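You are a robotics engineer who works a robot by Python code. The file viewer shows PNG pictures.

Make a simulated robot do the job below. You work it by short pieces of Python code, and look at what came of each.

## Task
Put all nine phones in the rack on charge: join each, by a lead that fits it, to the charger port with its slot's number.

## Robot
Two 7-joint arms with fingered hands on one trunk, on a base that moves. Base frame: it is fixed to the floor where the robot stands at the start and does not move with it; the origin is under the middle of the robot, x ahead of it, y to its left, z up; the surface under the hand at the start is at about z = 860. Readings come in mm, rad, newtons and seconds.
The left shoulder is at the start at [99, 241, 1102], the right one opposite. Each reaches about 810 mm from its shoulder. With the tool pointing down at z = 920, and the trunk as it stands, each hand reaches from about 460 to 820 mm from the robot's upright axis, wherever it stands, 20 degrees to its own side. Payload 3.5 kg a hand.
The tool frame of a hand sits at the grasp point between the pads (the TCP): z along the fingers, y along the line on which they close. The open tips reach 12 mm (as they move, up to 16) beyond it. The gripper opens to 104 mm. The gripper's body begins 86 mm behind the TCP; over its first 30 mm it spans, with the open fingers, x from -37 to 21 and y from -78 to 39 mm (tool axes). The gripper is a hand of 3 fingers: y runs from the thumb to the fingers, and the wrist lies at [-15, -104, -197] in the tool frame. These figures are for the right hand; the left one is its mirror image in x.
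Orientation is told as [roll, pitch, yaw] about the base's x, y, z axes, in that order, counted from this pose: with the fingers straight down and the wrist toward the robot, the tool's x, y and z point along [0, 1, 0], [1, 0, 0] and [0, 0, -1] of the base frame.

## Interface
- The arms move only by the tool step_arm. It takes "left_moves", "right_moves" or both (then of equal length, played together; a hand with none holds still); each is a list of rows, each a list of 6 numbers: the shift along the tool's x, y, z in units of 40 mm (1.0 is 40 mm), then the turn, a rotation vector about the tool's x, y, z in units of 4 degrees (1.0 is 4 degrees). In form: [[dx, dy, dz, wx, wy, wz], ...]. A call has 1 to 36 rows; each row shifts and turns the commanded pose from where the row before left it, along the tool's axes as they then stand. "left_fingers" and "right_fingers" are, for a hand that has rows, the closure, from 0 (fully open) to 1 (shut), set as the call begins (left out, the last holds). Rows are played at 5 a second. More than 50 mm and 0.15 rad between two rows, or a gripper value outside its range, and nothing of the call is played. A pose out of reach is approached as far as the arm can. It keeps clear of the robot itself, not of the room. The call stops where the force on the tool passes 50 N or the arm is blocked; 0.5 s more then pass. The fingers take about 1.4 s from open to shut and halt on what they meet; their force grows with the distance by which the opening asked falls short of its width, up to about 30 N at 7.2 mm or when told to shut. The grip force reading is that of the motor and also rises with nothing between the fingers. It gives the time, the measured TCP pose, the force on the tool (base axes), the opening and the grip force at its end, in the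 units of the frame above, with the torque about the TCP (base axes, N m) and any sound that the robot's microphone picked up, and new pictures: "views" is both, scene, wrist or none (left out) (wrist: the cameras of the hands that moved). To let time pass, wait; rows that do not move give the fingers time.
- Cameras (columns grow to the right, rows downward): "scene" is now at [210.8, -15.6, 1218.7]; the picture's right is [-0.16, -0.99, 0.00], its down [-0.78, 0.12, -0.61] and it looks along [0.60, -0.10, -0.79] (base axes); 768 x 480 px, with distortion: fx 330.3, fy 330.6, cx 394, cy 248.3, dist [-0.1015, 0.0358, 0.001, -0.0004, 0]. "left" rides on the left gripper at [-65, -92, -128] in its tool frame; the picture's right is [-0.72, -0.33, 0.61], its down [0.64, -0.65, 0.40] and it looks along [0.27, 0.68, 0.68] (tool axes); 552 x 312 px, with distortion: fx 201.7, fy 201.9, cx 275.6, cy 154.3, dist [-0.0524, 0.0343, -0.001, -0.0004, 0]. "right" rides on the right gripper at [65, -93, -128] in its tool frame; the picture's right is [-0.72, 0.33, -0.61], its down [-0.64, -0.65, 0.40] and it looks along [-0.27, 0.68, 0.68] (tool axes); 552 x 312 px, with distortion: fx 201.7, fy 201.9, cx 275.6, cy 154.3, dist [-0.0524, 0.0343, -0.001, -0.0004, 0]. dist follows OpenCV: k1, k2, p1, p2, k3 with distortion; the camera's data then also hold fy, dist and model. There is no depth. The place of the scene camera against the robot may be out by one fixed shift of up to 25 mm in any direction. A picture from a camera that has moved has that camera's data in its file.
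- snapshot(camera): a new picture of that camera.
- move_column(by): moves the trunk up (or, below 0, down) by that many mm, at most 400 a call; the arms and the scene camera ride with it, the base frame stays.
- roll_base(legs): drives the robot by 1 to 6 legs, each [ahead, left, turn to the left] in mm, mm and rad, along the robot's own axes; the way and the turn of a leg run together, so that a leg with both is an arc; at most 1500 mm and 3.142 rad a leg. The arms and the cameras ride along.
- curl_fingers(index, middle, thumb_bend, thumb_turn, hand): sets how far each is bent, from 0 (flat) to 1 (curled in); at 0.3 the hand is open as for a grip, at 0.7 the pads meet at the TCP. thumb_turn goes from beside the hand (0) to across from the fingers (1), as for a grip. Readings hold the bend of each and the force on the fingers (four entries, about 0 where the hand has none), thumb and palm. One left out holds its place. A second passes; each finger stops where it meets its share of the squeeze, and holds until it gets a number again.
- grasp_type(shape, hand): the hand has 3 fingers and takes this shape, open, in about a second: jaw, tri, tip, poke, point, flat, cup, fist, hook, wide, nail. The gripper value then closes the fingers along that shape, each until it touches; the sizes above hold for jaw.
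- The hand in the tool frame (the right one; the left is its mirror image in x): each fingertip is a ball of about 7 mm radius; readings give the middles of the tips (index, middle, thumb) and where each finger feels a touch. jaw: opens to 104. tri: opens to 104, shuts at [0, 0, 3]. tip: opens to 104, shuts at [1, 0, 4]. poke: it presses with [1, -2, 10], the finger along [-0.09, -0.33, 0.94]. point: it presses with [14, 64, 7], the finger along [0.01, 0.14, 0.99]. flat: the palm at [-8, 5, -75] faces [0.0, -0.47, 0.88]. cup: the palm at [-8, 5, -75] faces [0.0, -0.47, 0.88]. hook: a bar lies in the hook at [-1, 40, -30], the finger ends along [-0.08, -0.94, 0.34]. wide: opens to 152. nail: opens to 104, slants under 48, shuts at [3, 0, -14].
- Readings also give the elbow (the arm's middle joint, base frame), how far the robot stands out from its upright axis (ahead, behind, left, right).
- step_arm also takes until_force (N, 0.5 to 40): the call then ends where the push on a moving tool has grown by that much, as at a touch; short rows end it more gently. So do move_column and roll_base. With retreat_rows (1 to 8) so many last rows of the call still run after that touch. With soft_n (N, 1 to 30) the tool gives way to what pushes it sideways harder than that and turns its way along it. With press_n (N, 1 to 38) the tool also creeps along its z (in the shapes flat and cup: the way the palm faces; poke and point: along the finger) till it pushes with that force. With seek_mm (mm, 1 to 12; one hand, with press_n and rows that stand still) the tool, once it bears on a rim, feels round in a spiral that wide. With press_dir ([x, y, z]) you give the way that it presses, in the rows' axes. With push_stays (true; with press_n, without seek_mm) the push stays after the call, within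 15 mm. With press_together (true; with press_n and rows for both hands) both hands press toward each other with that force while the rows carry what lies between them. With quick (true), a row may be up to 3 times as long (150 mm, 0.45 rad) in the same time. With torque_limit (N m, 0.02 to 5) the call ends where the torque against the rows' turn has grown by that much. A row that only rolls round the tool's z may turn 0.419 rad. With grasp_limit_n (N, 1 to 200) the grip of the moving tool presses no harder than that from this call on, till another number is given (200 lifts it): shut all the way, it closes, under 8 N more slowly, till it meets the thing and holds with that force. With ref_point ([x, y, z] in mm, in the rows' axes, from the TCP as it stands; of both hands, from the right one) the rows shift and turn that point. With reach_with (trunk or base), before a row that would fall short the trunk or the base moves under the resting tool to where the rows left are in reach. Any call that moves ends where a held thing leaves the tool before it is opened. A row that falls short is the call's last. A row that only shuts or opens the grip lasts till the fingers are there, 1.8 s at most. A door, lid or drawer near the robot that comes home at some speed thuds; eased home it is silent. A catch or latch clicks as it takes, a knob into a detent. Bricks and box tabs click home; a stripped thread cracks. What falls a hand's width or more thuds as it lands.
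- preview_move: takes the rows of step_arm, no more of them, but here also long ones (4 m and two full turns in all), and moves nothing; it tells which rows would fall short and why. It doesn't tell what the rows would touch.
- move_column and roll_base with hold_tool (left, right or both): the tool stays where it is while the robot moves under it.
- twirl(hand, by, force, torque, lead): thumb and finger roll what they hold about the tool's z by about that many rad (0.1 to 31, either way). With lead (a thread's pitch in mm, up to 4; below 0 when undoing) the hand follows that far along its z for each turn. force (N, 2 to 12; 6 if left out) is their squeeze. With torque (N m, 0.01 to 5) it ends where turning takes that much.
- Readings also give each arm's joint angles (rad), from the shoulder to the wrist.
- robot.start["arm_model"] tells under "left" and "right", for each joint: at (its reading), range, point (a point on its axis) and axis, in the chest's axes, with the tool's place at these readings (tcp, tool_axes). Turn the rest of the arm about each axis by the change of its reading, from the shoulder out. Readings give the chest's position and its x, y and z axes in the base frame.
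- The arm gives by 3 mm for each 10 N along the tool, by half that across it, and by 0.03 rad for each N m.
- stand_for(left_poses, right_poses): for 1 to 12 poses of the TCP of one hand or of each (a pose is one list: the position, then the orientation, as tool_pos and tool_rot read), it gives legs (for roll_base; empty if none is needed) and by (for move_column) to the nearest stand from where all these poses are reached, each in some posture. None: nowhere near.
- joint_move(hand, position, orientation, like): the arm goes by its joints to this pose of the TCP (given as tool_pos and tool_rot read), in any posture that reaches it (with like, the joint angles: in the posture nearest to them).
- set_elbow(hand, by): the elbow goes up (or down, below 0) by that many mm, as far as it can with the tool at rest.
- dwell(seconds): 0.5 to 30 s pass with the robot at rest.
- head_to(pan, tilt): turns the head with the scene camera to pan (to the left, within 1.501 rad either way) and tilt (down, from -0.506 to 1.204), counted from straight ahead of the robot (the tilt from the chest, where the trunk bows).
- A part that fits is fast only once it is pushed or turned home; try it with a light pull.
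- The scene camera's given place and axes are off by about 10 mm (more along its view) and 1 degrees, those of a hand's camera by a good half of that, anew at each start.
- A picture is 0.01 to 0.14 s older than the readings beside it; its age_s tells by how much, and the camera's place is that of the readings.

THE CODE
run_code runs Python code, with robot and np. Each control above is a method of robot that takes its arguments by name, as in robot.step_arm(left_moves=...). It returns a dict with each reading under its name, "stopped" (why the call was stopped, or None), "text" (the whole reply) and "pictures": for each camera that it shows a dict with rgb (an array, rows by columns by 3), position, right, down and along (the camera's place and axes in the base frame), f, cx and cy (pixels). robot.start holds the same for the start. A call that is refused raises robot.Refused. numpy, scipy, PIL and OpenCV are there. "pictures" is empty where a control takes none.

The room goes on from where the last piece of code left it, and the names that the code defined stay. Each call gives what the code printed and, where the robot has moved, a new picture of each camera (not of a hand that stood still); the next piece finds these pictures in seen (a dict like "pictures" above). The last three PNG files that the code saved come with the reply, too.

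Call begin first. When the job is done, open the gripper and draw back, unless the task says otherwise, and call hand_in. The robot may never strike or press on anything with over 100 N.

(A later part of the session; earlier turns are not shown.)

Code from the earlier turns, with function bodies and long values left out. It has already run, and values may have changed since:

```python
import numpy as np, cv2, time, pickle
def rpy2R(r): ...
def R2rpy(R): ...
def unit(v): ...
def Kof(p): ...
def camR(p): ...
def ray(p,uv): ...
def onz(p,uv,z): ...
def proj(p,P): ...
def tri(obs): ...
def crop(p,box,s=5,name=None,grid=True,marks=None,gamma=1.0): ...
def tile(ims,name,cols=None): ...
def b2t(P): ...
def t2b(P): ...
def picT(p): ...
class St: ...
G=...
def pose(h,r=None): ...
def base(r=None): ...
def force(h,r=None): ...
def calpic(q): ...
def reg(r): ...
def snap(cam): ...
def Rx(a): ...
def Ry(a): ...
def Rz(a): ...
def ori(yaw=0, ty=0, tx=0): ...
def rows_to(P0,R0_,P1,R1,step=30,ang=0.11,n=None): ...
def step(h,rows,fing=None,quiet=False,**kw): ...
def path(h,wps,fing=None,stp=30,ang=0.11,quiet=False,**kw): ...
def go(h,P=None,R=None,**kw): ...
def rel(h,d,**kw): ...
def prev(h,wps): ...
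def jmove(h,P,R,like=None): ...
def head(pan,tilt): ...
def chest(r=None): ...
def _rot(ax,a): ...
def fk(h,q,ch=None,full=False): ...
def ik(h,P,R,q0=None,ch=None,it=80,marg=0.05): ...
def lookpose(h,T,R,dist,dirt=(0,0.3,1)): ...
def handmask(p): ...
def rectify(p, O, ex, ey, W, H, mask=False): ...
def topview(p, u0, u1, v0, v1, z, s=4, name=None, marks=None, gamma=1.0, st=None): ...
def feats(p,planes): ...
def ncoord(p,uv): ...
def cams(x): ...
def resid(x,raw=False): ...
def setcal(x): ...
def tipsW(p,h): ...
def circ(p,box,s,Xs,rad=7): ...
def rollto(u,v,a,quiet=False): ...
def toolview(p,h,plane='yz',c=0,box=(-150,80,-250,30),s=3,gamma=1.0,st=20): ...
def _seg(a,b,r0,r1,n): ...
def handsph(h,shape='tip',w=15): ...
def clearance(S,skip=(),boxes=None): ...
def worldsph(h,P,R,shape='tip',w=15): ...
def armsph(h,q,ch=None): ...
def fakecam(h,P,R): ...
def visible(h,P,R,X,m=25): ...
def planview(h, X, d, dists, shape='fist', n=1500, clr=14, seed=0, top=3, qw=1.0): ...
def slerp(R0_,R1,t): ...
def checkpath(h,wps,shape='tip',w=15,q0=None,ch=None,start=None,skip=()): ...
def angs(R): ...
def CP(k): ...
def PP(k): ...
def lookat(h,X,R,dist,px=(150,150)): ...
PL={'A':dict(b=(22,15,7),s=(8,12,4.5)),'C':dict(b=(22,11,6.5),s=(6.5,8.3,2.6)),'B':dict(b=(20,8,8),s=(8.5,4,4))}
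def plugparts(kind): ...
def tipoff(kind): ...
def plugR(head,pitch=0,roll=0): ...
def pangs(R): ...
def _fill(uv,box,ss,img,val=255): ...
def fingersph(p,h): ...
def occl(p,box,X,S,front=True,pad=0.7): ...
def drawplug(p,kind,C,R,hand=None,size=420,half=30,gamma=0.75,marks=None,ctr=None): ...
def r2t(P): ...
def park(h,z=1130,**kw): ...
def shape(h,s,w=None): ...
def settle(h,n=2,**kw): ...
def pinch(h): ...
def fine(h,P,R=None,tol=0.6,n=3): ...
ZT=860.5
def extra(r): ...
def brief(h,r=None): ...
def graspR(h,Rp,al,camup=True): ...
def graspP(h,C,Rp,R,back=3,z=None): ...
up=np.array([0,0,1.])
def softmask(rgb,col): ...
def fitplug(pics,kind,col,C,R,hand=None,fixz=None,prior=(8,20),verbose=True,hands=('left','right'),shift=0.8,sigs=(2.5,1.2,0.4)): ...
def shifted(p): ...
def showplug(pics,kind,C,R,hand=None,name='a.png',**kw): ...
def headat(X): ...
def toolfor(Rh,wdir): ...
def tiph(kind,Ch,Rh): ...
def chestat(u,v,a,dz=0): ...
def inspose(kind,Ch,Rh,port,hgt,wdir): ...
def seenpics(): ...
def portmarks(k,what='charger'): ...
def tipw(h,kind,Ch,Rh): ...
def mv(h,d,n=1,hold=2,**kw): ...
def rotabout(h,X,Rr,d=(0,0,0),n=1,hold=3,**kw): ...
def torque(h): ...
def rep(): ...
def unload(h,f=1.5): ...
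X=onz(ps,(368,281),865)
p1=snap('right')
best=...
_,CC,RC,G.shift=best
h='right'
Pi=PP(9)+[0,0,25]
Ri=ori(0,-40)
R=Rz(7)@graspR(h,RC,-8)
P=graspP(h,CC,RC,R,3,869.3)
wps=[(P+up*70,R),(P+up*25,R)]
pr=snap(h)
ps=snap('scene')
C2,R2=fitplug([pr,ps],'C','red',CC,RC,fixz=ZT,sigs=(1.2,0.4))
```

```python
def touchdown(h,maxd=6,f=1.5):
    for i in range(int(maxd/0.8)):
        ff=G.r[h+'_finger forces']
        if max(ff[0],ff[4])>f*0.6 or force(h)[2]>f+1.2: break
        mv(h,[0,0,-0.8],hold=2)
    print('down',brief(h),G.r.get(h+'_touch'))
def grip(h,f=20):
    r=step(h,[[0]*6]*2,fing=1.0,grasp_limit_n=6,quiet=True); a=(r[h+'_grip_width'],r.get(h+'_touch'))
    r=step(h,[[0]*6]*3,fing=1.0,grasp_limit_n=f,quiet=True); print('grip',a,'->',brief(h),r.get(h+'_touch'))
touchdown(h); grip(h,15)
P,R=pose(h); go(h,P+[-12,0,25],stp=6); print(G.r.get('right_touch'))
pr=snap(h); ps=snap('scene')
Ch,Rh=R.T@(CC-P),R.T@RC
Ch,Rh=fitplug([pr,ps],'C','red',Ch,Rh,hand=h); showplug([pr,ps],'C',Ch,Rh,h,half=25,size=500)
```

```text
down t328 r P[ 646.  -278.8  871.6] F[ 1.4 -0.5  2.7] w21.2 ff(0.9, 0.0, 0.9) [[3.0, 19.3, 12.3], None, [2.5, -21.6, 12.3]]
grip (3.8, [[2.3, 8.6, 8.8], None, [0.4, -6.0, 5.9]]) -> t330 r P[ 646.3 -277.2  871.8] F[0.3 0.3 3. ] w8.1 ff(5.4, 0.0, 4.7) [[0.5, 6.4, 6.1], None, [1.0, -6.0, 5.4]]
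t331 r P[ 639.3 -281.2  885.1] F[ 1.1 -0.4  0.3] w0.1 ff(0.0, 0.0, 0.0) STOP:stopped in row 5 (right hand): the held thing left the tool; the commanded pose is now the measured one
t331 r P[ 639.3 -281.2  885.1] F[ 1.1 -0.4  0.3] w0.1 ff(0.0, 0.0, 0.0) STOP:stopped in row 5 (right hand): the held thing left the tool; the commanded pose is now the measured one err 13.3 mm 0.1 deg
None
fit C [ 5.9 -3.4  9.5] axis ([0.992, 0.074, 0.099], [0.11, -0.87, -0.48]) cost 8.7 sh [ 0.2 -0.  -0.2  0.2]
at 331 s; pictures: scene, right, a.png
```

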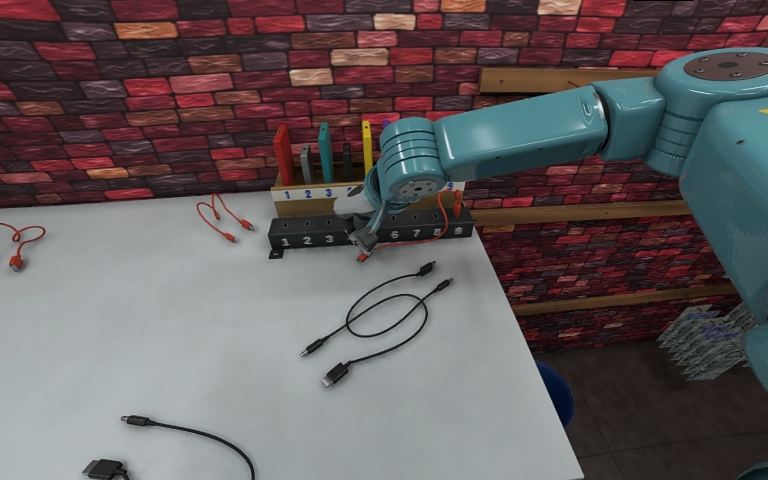

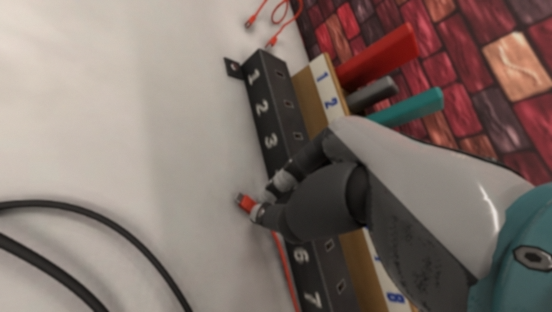

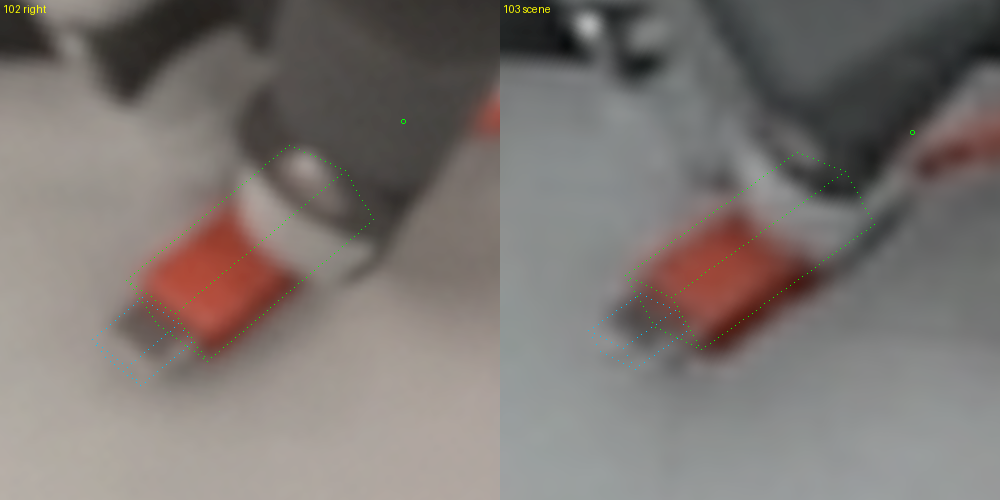

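```python
rel(h,(-5,0,50),quiet=True)
R=ori(85,-15); S=np.array([667,-272,872.]); P=S-R@pinch(h)
wps=[(P+up*50,R),(P,R)]; print(checkpath(h,wps,w=0,skip=('table',)))
path(h,wps[:1],quiet=True); go(h,P,R,stp=8,until_force=3); touchdown(h,4); mv(h,(0,0,1.5))
rel(h,(-48,8,0),stp=5,until_force=5); rel(h,(4,0,50),quiet=True)
R=ori(10,0,0); P=lookat('right',(605,-265,865),R,190,(170,150)); P[2]=max(P[2],930); go(h,P,R,quiet=True); settle(h)
p1=snap(h); ps=snap('scene')
tile([topview(p,550,690,-360,-220,864,s=4) for p in (p1,ps)],'a.png')
```

```text
{'hand': (5.8, 'charger', 28), 'arm': (107.3, 'phones', 13), 'err': np.float64(0.1), 'jump': np.float64(0.25), 'q': array([ 1.93,  0.86, -1.89,  1.68,  1.6 , -0.66, -0.35])}
t336 r P[ 667.7 -273.5  905. ] F[ 0.4 -0.6  1.6] w0.1 ff(0.1, 0.1, 0.1) STOP:stopped in row 4 (right hand): the force on the tool changed by as much as was asked; the commanded pose now l
t336 r P[ 667.7 -273.5  905. ] F[ 0.4 -0.6  1.6] w0.1 ff(0.1, 0.1, 0.1) STOP:stopped in row 4 (right hand): the force on the tool changed by as much as was asked; the commanded pose now l err 28.7 mm 0.3 deg
down t337 r P[ 667.5 -273.4  904.9] F[-0.2  0.5  2.8] w0.1 ff(0.0, 0.1, 0.0) None
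t340 r P[ 618.7 -263.6  903.7] F[-0.4  0.6 -0.7] w0.1 ff(0.1, 0.1, 0.0) err 2.8 mm 0.0 deg
at 344 s; pictures: scene, right, a.png
```

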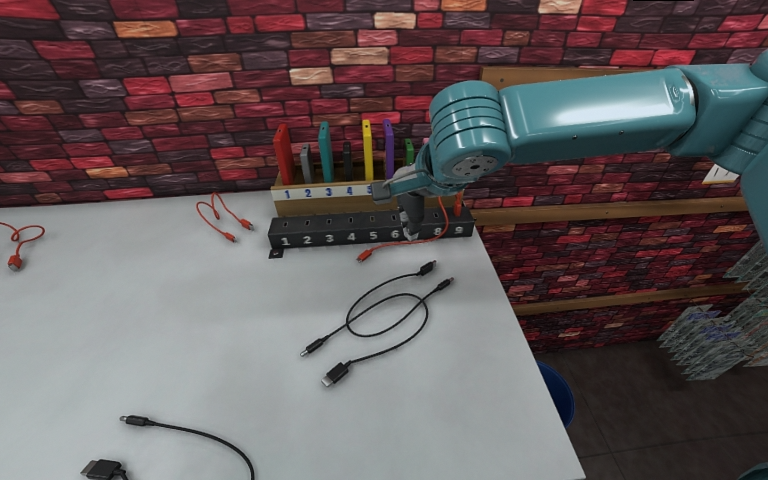

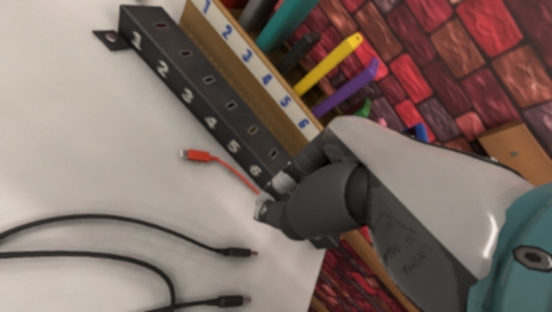

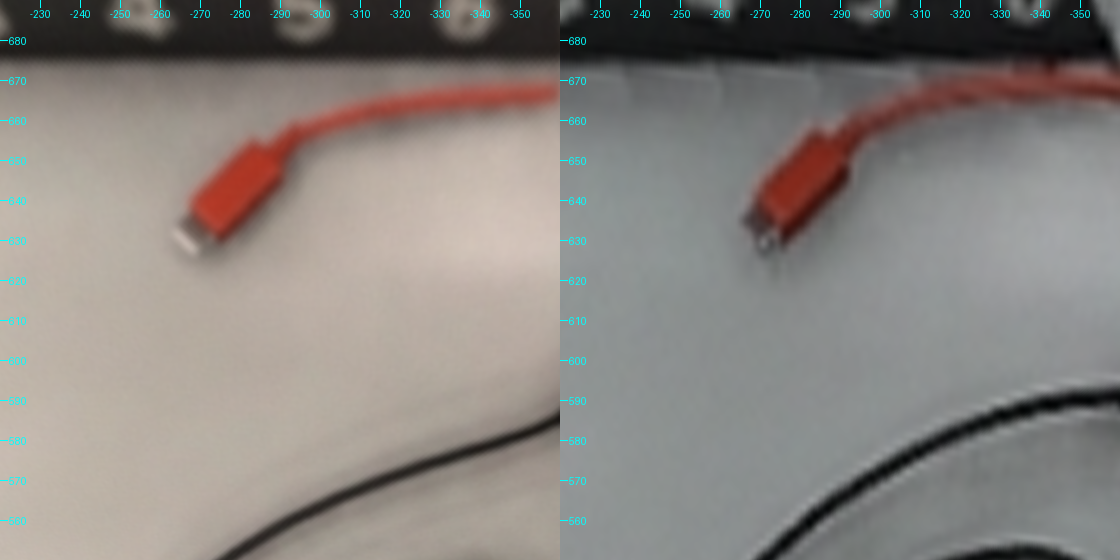

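```python
CC,RC=fitplug([p1,ps],'C','red',(644,-279,865),plugR(133,3,0),fixz=ZT)
shape(h,'tip',20)
R=Rz(3)@graspR(h,RC,-8); P=graspP(h,CC,RC,R,4,869.5)
wps=[(P+up*50,R),(P,R)]; print(checkpath(h,wps,w=20,skip=('table',)))
path(h,wps[:1],quiet=True); r=go(h,P,R,stp=8,until_force=3)
if not r['stopped']:
    touchdown(h,4); mv(h,(0,0,1.2))
    rel(h,(-42,-4,0),stp=5,until_force=5); rel(h,(3,2,0),quiet=True); rel(h,(0,0,50),quiet=True)
R=ori(10,0,0); P=lookat('right',(605,-275,865),R,190,(170,150)); P[2]=max(P[2],930); go(h,P,R,quiet=True); settle(h)
p1=snap(h); ps=snap('scene')
tile([topview(p,550,690,-360,-220,864,s=4) for p in (p1,ps)],'a.png')
```

```text
fit C [ 640.4 -279.9  867.9] angs [123.8  14.6  24. ] cost 27.6 sh [-0.1 -0.4  0.4  0.2]
{'hand': (6.0, 'charger', 25), 'arm': (168.0, 'table', 13), 'err': np.float64(0.0), 'jump': np.float64(0.13), 'q': array([ 1.99,  0.8 , -1.94,  1.93,  0.97, -1.04,  1.06])}
t349 r P[ 641.7 -283.2  873.7] F[-0.3 -0.4 -1.2] w20.8 ff(0.1, 0.0, 0.1) err 1.6 mm 0.4 deg
down t351 r P[ 641.9 -283.4  872. ] F[ 0.1 -0.1  1.7] w21.2 ff(0.0, 0.0, 1.8) [None, None, [2.1, -21.0, 11.9]]
t354 r P[ 599.  -287.4  871.9] F[-0.6  0.2  0.4] w21.9 ff(0.1, 0.0, 0.7) err 0.8 mm 0.0 deg
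at 358 s; pictures: scene, right, a.png
```

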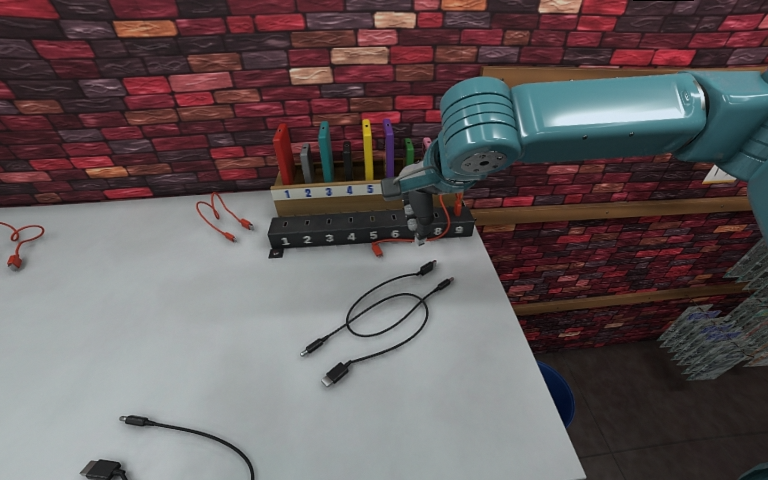

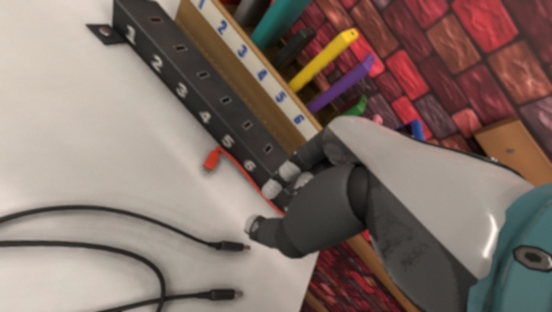

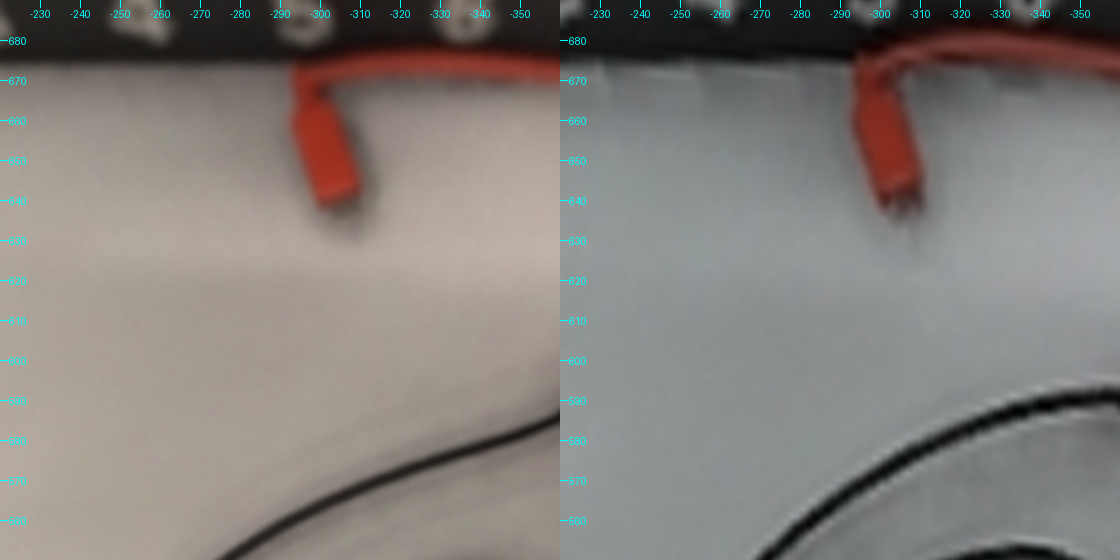

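```python
CC,RC=fitplug([p1,ps],'C','red',(651,-301,866),plugR(195,10,0),fixz=ZT)
shape(h,'nail',22); print(G.r['right_fingertips'])
R=ori(95,-5); P=graspP(h,CC,RC,R,0,872)
wps=[(P+up*50,R),(P,R)]; print(checkpath(h,wps,'nail',w=22,skip=('table',)))
path(h,wps[:1],quiet=True); r=go(h,P,R,stp=8,until_force=3)
if not r['stopped']: touchdown(h,6)
pr=snap(h); ps=snap('scene')
showplug([pr,ps],'C',CC,RC,half=35,size=500,marks=[pose(h)[0]+pose(h)[1]@pinch(h)])
```

```text
fit C [ 650.7 -301.5  866. ] angs [-161.5   11.8    2.2] cost 47.9 sh [-0.4  0.2  0.2 -0.3]
[[3.1, 18.0, -13.7], [-8.8, -4.1, -47.4], [3.6, -18.8, -14.9]]
{'hand': (8.1, 'charger', 41), 'arm': (64.2, 'phones', 13), 'err': np.float64(0.1), 'jump': np.float64(0.27), 'q': array([ 1.8 ,  0.88, -1.75,  1.51,  2.  , -0.86, -0.85])}
t367 r P[ 656.6 -301.2  858.2] F[-0.8  0.2  0.6] w22.7 ff(0.0, 0.0, 0.0) err 1.5 mm 0.2 deg
down t372 r P[ 654.6 -301.2  853.3] F[ 0.1 -0.8  2.8] w22.0 ff(2.4, 0.1, 0.0) [[5.6, 13.3, -7.0], None, None]
at 372 s; pictures: scene, right, a.png
```

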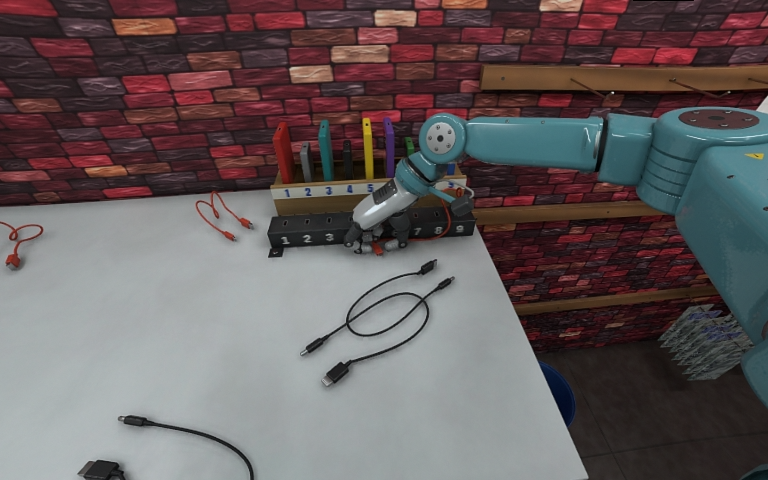

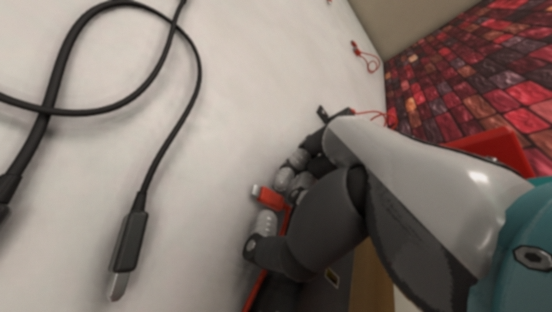

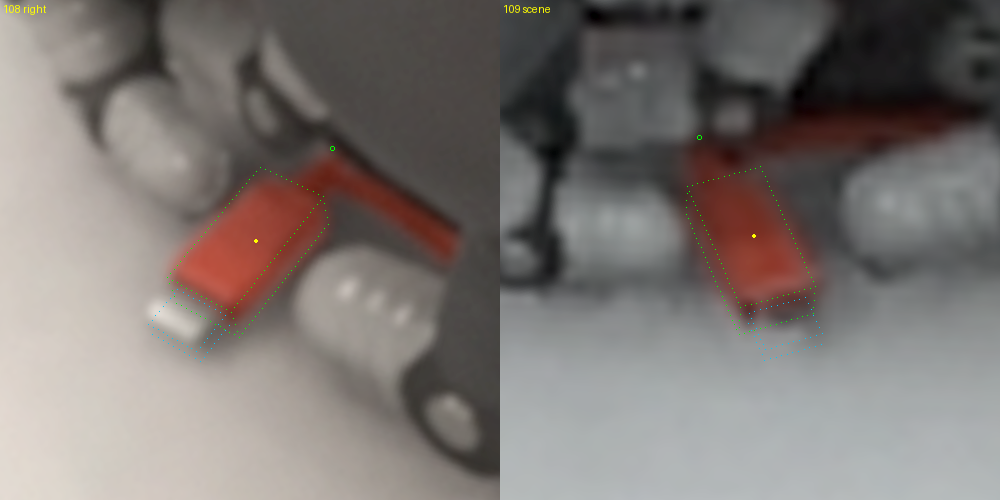

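```python
PL['C']['b']=(20.5,11,6.3); PL['C']['s']=(7,8.3,2.6)
def nailshut(h,f=5,pn=3):
    dn=[float(x) for x in pose(h)[1].T@[0,0,-1.]]
    r=step(h,[[0]*6]*2,press_n=pn,press_dir=dn,quiet=True); print('press',brief(h),r.get(h+'_touch'))
    r=step(h,[[0]*6]*4,fing=1.0,grasp_limit_n=f,press_n=pn,press_dir=dn,quiet=True); print('shut',brief(h),r.get(h+'_touch'),r[h+'_fingertips'])
nailshut(h)
P0,R0_=pose(h)
r=rel(h,(-6,0,16),stp=6); print(r.get('right_touch'),r['right_fingertips'])
pr=snap(h); ps=snap('scene')
Ch,Rh=R0_.T@(CC-P0),R0_.T@plugR(185,5,0)
Ch,Rh=fitplug([pr,ps],'C','red',Ch,Rh,hand=h); showplug([pr,ps],'C',Ch,Rh,h,half=25,size=500)
```

```text
press t373 r P[ 654.6 -301.1  853.3] F[-0.5  0.1  2.8] w21.6 ff(2.7, 0.0, 0.0) [[5.4, 14.0, -6.5], None, None]
shut t375 r P[ 654.6 -301.1  852.8] F[-0.2  0.5  3. ] w8.5 ff(6.8, 0.0, 4.0) [[3.6, 8.8, -11.8], None, [2.6, -6.7, -15.1]] [[3.6, 9.8, -13.5], [-8.2, -2.8, -55.6], [2.6, -13.4, -16.1]]
t376 r P[ 648.1 -300.9  868.1] F[ 0.4 -0.4 -0.1] w8.3 ff(3.6, 0.0, 3.8) err 0.9 mm 0.1 deg
[[2.4, 5.9, -15.1], None, [2.3, -6.5, -16.2]] [[3.6, 9.8, -13.5], [-8.2, -2.8, -55.6], [2.6, -13.4, -16.1]]
fit C [  4.2  -3.6 -21.3] axis ([0.966, -0.227, -0.122], [-0.24, -0.97, -0.08]) cost 27.1 sh [ 0.1 -0.3  0.5 -0.1]
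at 376 s; pictures: scene, right, a.png
```

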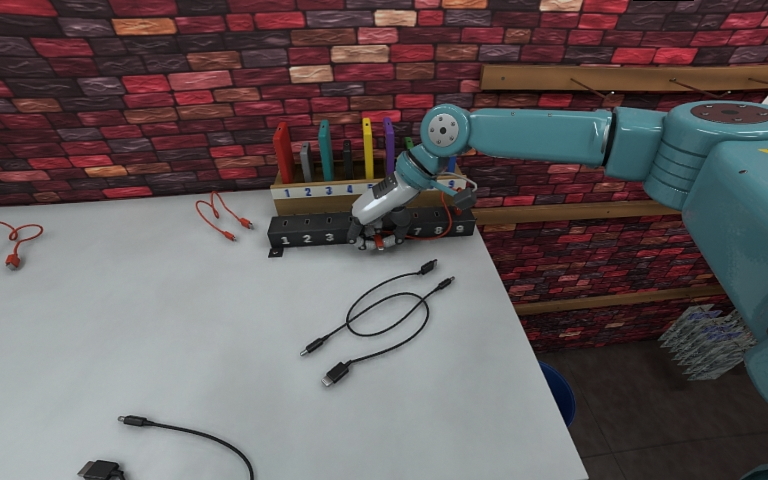

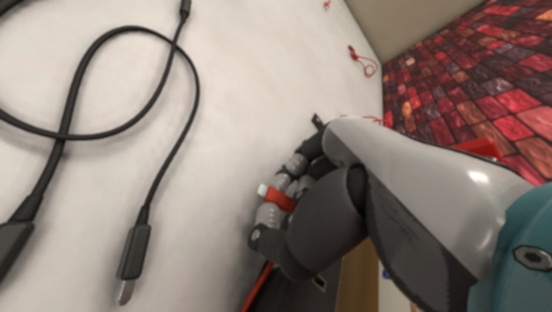

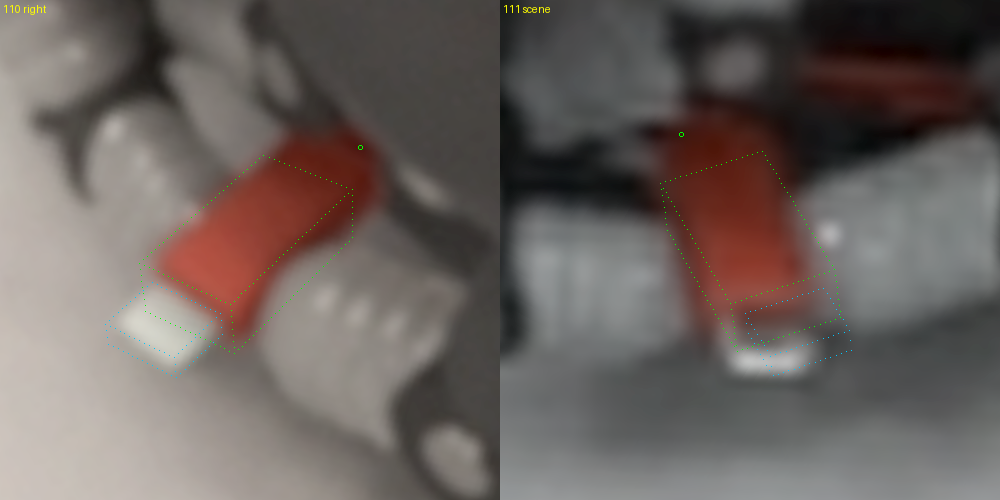

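```python
def pinchw(h): P,R=pose(h); return P+R@pinch(h)
def gop(h,X,R,**kw): return go(h,np.array(X,float)-R@pinch(h),R,**kw)
X=np.array([612,-262,890.])
gop(h,X,ori(25,0),stp=10,ang=0.08)
pr=snap(h); ps=snap('scene')
Ch0,Rh0=fitplug([pr,ps],'C','red',np.array([1,-1.5,-16]),Rh@Rz(-10),hand=h); ims=[drawplug(shifted(p),'C',Ch0,Rh0,h,half=25,size=450) for p in (pr,ps)]
R=ori(25,45); print(clearance(worldsph(h,np.array([612,-262,871.])-R@pinch(h),R,'nail',9)))
gop(h,X,R,stp=10,ang=0.08); pr=snap(h); ps=snap('scene'); print(G.r.get('right_touch'))
ims+=[drawplug(p,'C',Ch0,Rh0,h,half=25,size=450) for p in (pr,ps)]; tile(ims,'a.png')
```

```text
t380 r P[ 618.7 -264.7  875.4] F[-1.1 -0.1 -0.1] w8.2 ff(4.2, 0.0, 4.3) err 3.8 mm 0.2 deg
fit C [  3.   -1.1 -17.7] axis ([0.983, -0.181, 0.033], [-0.18, -0.98, 0.07]) cost 18.9 sh [-0.2  0.1  0.  -0.2]
(2.4, 'charger', 0)
t382 r P[ 608.1 -253.7  877.1] F[ 0.5 -0.2  0.4] w0.2 ff(0.0, 0.6, 0.0) err 2.0 mm 0.4 deg
[None, [-8.1, 9.2, -27.3], None]
at 382 s; pictures: scene, right, a.png
```

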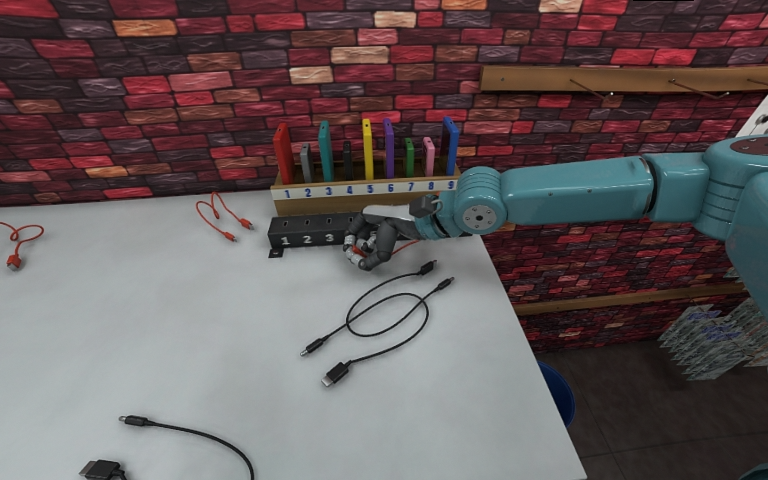

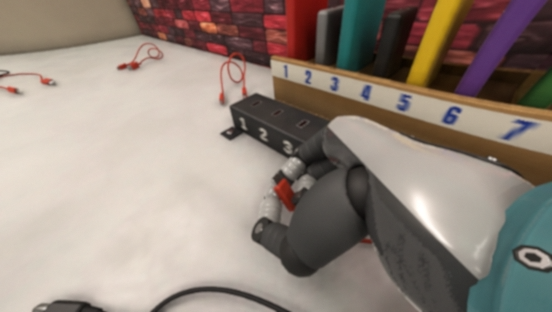

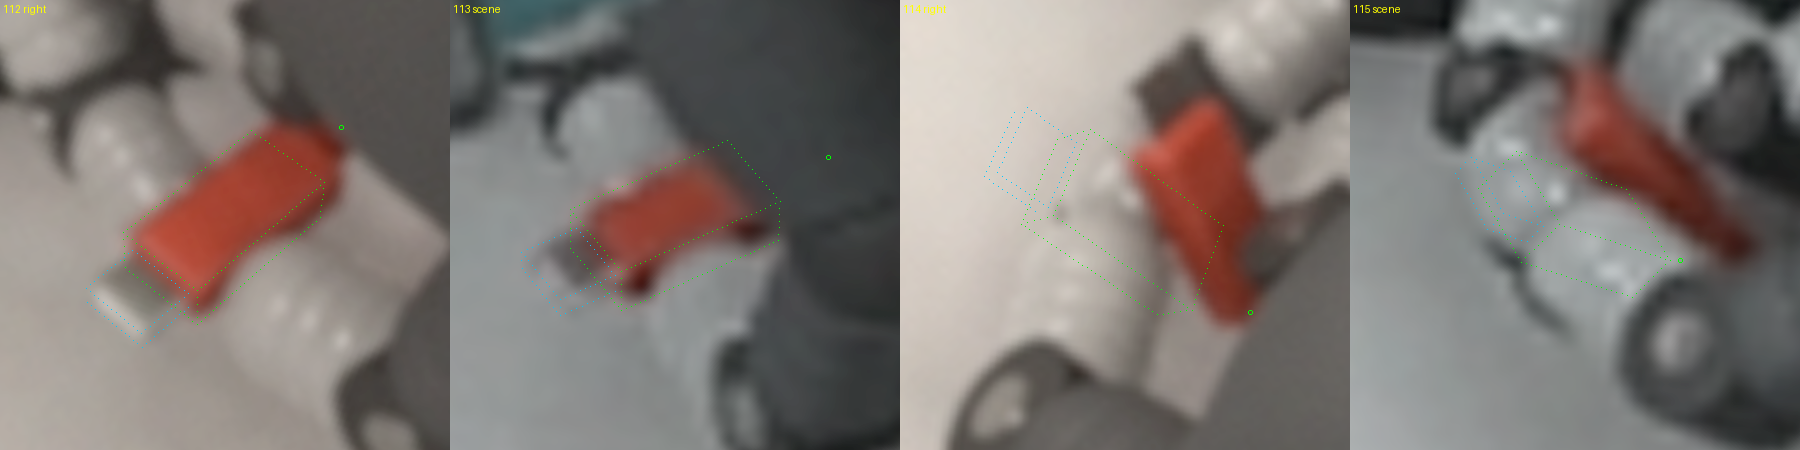

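```python
gop(h,(612,-275,885),ori(25,10),stp=8,ang=0.08,quiet=True)
gop(h,(612,-275,873),ori(25,10),stp=4,until_force=3,quiet=True)
step(h,[[0]*6]*2,fing=1-26/103.); rel(h,(0,0,60),stp=8,quiet=True)
R=ori(10,0,0); P=lookat('right',(630,-330,865),R,220,(170,170)); P[2]=max(P[2],960); go(h,P,R,quiet=True); settle(h)
p1=snap(h); park(h); headat((660,-350,880)); ps=snap('scene')
tile([topview(p,560,800,-490,-220,864,s=2.5) for p in (p1,ps)],'a.png')
```

```text
t384 r P[ 612.6 -264.8  872.3] F[ 0.3 -0.   0. ] w0.2 ff(0.0, 0.3, 0.1) STOP:stopped in row 6 (right hand): the held thing left the tool; the commanded pose is now the measured one
t386 r P[ 613.5 -273.4  860.9] F[ 0.3 -0.6  0.7] w26.2 ff(0.0, 0.1, 0.0)
at 394 s; pictures: scene, right, a.png
```

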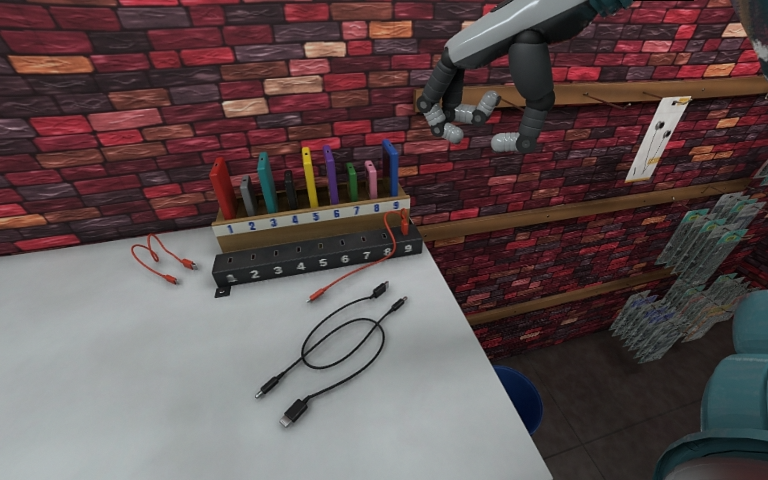

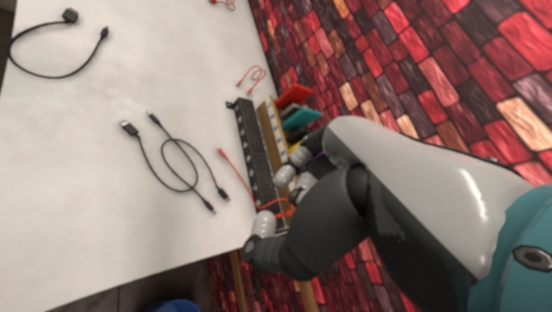

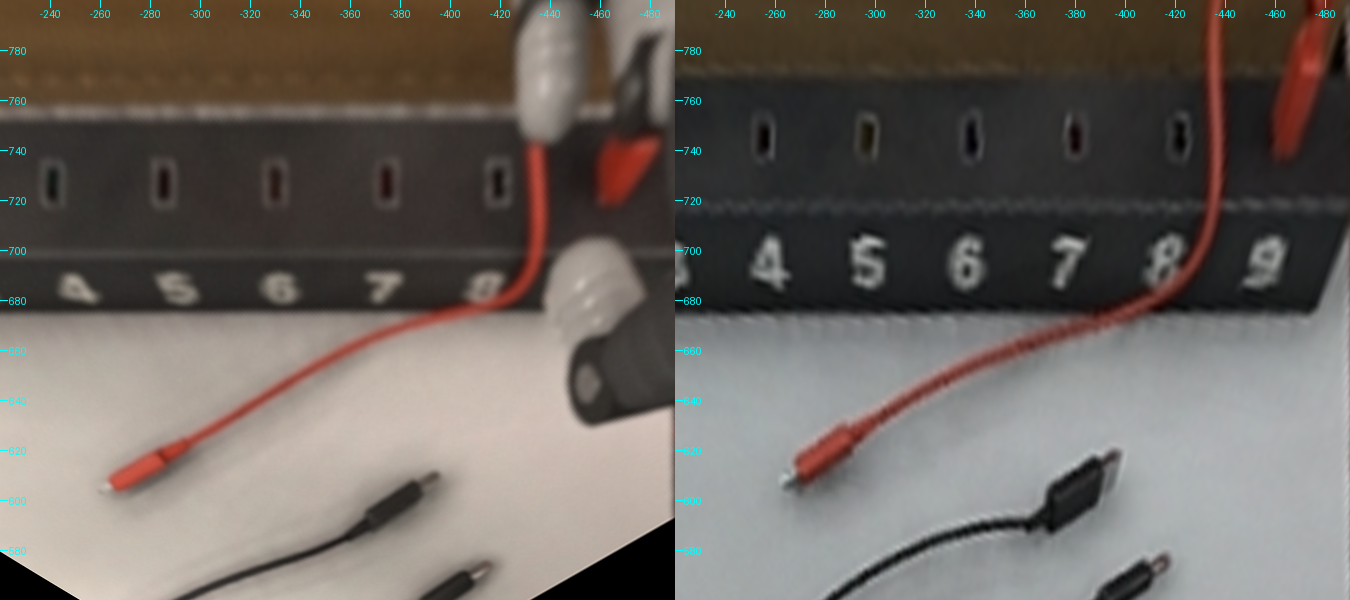

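```python
shape(h,'tip',17)
X=np.array([612,-275,866.]); vs=[]
for R,px in [(ori(20,0,0),(150,150)),(ori(20,35,10),(170,130))]:
    P=lookat('right',X,R,190,px); P[2]=max(P[2],905); c=checkpath(h,[(P,R)]); print(P,c['hand'],c['err'])
    if c['hand'][0]>12: go(h,P,R,quiet=True); settle(h); vs.append(snap(h))
CC,RC=fitplug(vs+[ps],'C','red',X,plugR(120,3,90),fixz=ZT)
showplug(vs+[ps],'C',CC,RC,half=25,size=450)
```

```text
[ 649.27 -364.45  905.  ] (10.0, 'charger', 28) 0.0
[ 633.88 -366.72  905.  ] (17.7, 'charger', 27) 0.0
fit C [ 611.8 -279.3  868.5] angs [117.7   6.2  66.4] cost 38.8 sh [-0.6  0.5 -0.3 -1.2]
at 401 s; pictures: scene, right, a.png
```

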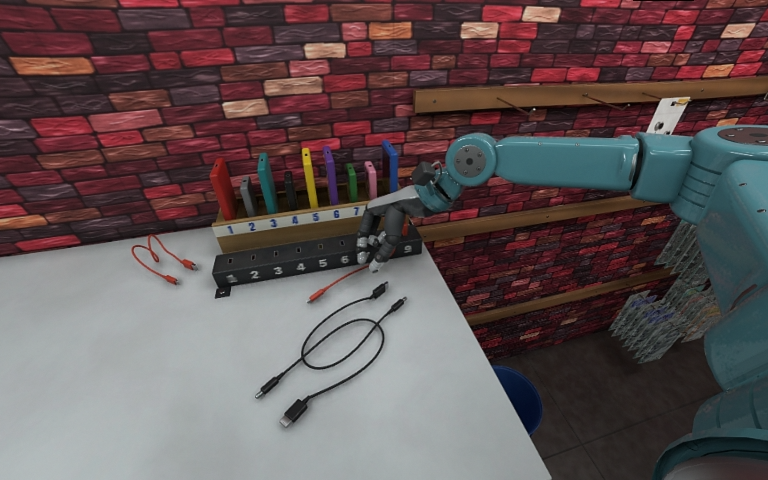

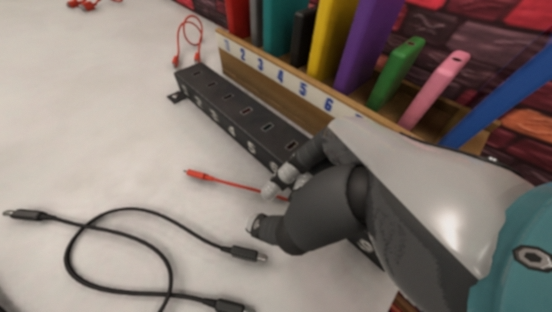

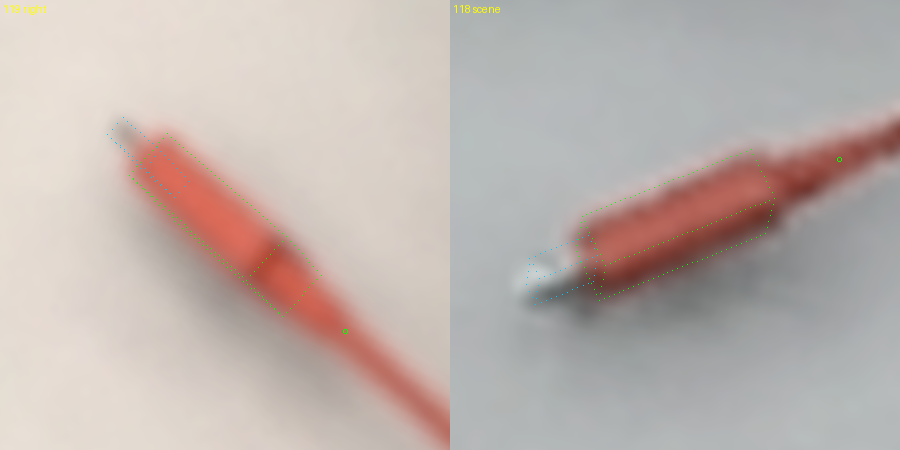

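```python
PL['C']['b']=(22,10.5,6); PL['C']['s']=(6.5,8.3,2.6)
R=graspR(h,RC,35); P=graspP(h,CC,RC,R,3,871)
wps=[(P+up*35,R),(P,R)]; print(checkpath(h,wps,w=17,skip=('table',)))
path(h,wps[:1],quiet=True); r=go(h,P,R,stp=8,until_force=3)
touchdown(h,4,2.5); P0,R0_=pose(h); pr0=snap(h)
grip(h,8)
r=rel(h,(0,0,20),stp=5); print(r.get('right_touch'),r['right_fingertips'])
pr=snap(h); ps=snap('scene')
Ch,Rh=R0_.T@(CC-P0),R0_.T@plugR(118,5,90)
Ch,Rh=fitplug([pr,ps],'C','red',Ch,Rh,hand=h); showplug([pr0,pr,ps],'C',Ch,Rh,h,half=25,size=450)
```

```text
{'hand': (10.7, 'charger', 40), 'arm': (120.2, 'charger', 13), 'err': np.float64(0.1), 'jump': np.float64(0.12), 'q': array([ 1.83,  1.12, -1.89,  1.93,  1.35, -0.45,  1.04])}
t404 r P[ 614.1 -284.1  872.8] F[-0.2 -0.5 -0.1] w14.4 ff(0.0, 0.1, 0.0) err 1.6 mm 0.1 deg
down t406 r P[ 614.  -284.7  872. ] F[ 1.  -0.7  2.8] w16.1 ff(0.7, 0.0, 1.7) [[-4.5, 15.5, 10.2], None, [-4.3, -18.4, 11.3]]
grip (0.9, [[1.6, 2.3, 5.0], None, [-0.8, -7.9, 6.1]]) -> t407 r P[ 614.  -284.2  872.6] F[0.1 0.7 1. ] w4.4 ff(3.5, 0.1, 4.6) [[0.3, 1.7, 3.6], None, [0.3, -5.9, 4.1]]
t408 r P[ 614.1 -285.2  890.6] F[-0.9 -0.  -0.3] w4.4 ff(3.6, 0.0, 3.5) err 2.2 mm 0.2 deg
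[[1.0, 3.3, 4.2], None, [1.1, -5.1, 2.6]] [[1.6, 8.6, 4.3], [-8.4, -3.3, -54.6], [0.9, -11.3, 3.3]]
fit C [5.8 1.5 7. ] axis ([0.856, -0.336, 0.393], [0.32, -0.26, -0.91]) cost 29.8 sh [-0.4 -0.6  0.6 -0.1]
at 408 s; pictures: scene, right, a.png
```

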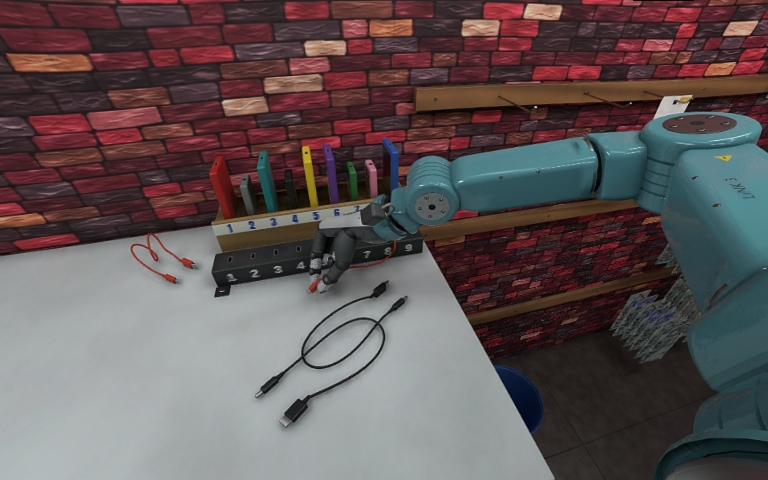

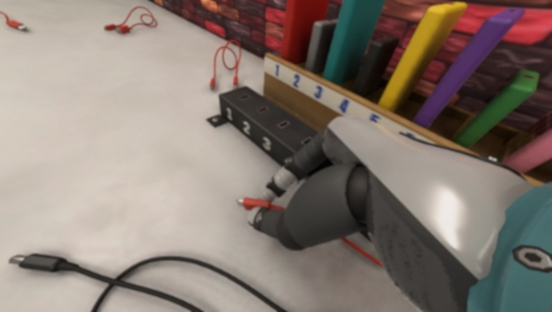

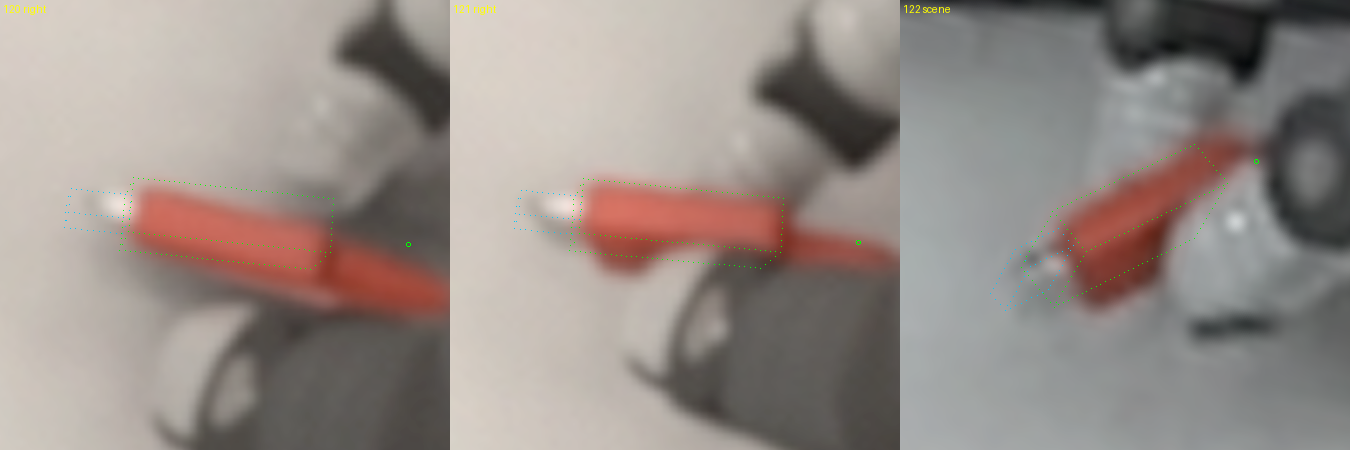

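```python
src=open('lib5b.py').read()
src=src.replace("x[:3]/prior[0]*0.7,x[3:6]/prior[1]*0.7","(R.T@x[:3])/np.array(prior[0])*0.7,x[3:6]/np.array(prior[1])*0.7")
src+=r'''
def thinfit(pics,kind,col,h,a0,back=3,starts=(0,-15,15),prior=((3,2,0.5),(2,2,15)),verbose=True):
    tp=pics[-1]['tips'][h]; n=unit(unit(tp[0]-tp[2])+[0,1,0]); a=unit(a0-n*(np.array(a0)@n)); Rb=np.c_[a,np.cross(n,a),n]; best=None
    for s in starts:
        R=Rb@Rz(s); C=(tp[0]+tp[2])/2+[0,0.5,0]+R[:,0]*back
        C_,R_=fitplug(pics,kind,col,C,R,hand=h,prior=prior,verbose=False)
        if best is None or G.cost<best[0]: best=(G.cost,C_,R_,G.shift)
    G.cost,C,R,G.shift=best
    if verbose: print('held',kind,'C',C.round(1),'a',R[:,0].round(3).tolist(),'n',R[:,2].round(3).tolist(),'beta %.0f'%np.degrees(np.arccos(R[2,0])),'pinch at',(R.T@((tp[0]+tp[2])/2-C)).round(1),'cost %.1f'%G.cost)
    return C,R
def handsgap(Pl=None,Pr=None,sl='tip',sr='tip',wl=15,wr=15):
    A=worldsph('left',*(Pl or pose('left')),sl,wl); B=worldsph('right',*(Pr or pose('right')),sr,wr)
    return round(float((np.linalg.norm(A[:,None,:3]-B[None,:,:3],axis=2)-A[:,None,3]-B[None,:,3]).min()),1)
'''
open('lib5b.py','w').write(src); exec(src)
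step(h,[[0]*6]*3,fing=1.0,grasp_limit_n=25); print(G.r.get('right_touch'))
hp=[]
for X,R in [((600,-320,960),ori(50,20)),((600,-340,990),ori(95,-10))]:
    gop(h,X,R,stp=12,ang=0.08); headat(X); hp.append(snap('scene'))
pr=snap(h); print(G.r.get('right_touch'))
Ch,Rh=thinfit(hp+[pr],'C','red',h,np.array([0.85,0,0.5]),5); showplug(hp+[pr],'C',Ch,Rh,h,half=25,size=450)
```

```text
t409 r P[ 614.1 -285.1  890.4] F[0.2 0.3 0.9] w2.9 ff(10.3, 0.0, 10.2)
[[1.8, 2.0, 4.5], None, [2.4, -4.1, 3.3]]
t411 r P[ 603.2 -319.4  964.2] F[0.2 0.5 0.1] w2.9 ff(10.4, 0.0, 10.3) err 2.2 mm 0.1 deg
t415 r P[ 600.3 -337.8  992.2] F[-0.8  0.6  0.8] w3.0 ff(10.2, 0.0, 10.2) err 1.7 mm 0.6 deg
[[3.3, 2.4, 4.0], None, [2.6, -5.4, 2.9]]
held C C [ 5.7 -2.   4.4] a [0.8, 0.015, 0.599] n [-0.023, 1.0, 0.006] beta 53 pinch at [-3.5 -1.3  0.5] cost 69.0
at 416 s; pictures: scene, right, a.png
```

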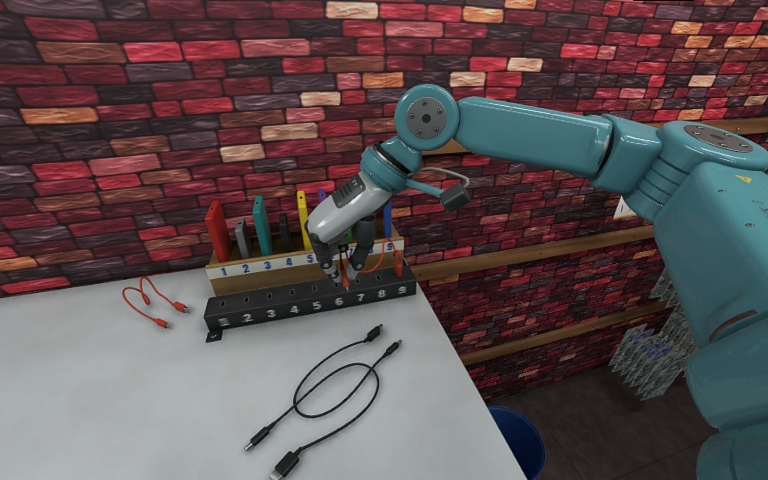

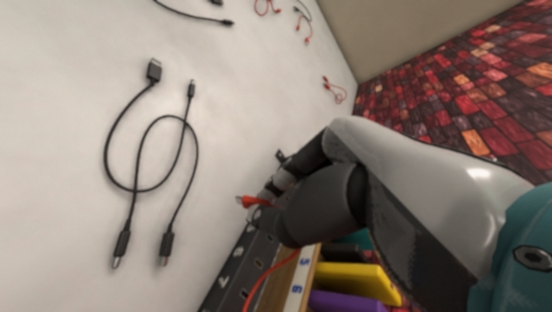

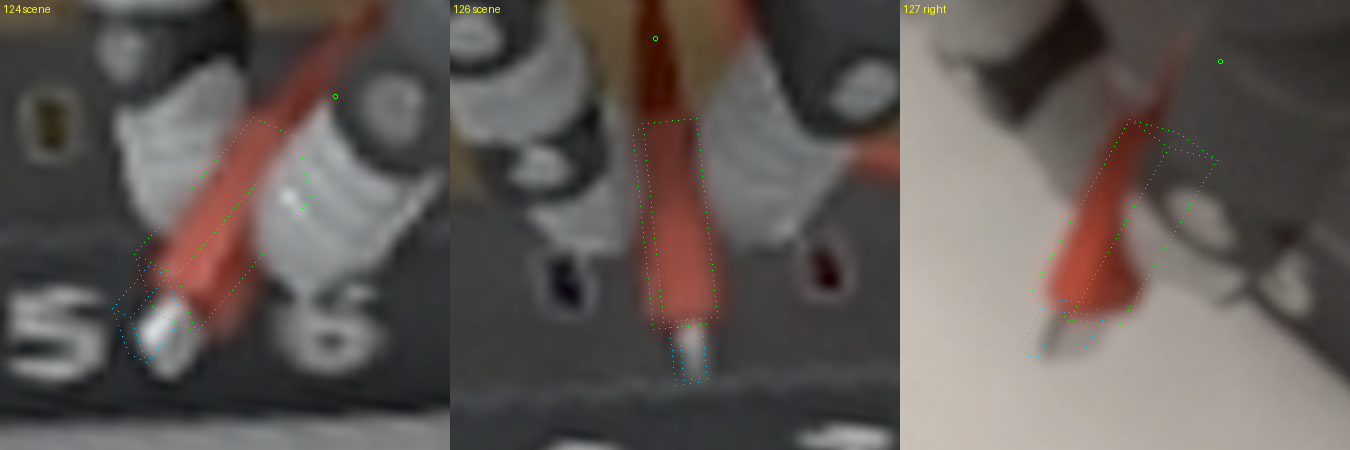

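```python
port=PP(9)
for w in ((1,0,0),(-1,0,0)):
    P9,R9=inspose('C',Ch,Rh,port,15,w); print(w,P9,angs(R9))
    if abs(angs(R9)[0]-90)<45: break
wps=[((650,-440,1030),ori(90,-30)),((720,-455,1070),R9),(P9,R9)]
print(checkpath(h,wps,w=3))
path(h,wps,stp=10,ang=0.08,until_force=3.5)
print(G.r.get('right_touch'))
headat(port); ps=snap('scene'); pr=snap(h); G.shift={}
c=proj(ps,np.array([760,-448,1000.]))
tile([drawplug(p,'C',Ch,Rh,h,half=25,size=500,marks=portmarks(9,'phone'),ctr=port+[0,0,15],gamma=0.6) for p in (pr,ps)]+[crop(ps,(c[0]-50,c[1]-60,c[0]+50,c[1]+65),4)],'a.png')
```

```text
(1, 0, 0) [ 804.95 -450.13 1063.66] [-87.8  -53.16   1.44]
(-1, 0, 0) [ 804.65 -445.87 1063.66] [ 92.2  -53.16   1.44]
{'hand': (32.6, 'phones', 28), 'arm': (119.4, 'pegs', 12), 'err': np.float64(0.0), 'jump': np.float64(0.11), 'q': array([ 2.1 ,  1.23, -1.67,  1.55,  1.73, -0.7 , -1.22])}
t428 r P[ 805.6 -444.1 1063.3] F[ 0.4  0.2 -0.8] w2.9 ff(10.4, 0.0, 10.3) err 2.1 mm 0.1 deg
[[1.9, 2.2, 3.7], None, [1.9, -5.3, 2.8]]
at 429 s; pictures: scene, right, a.png
```

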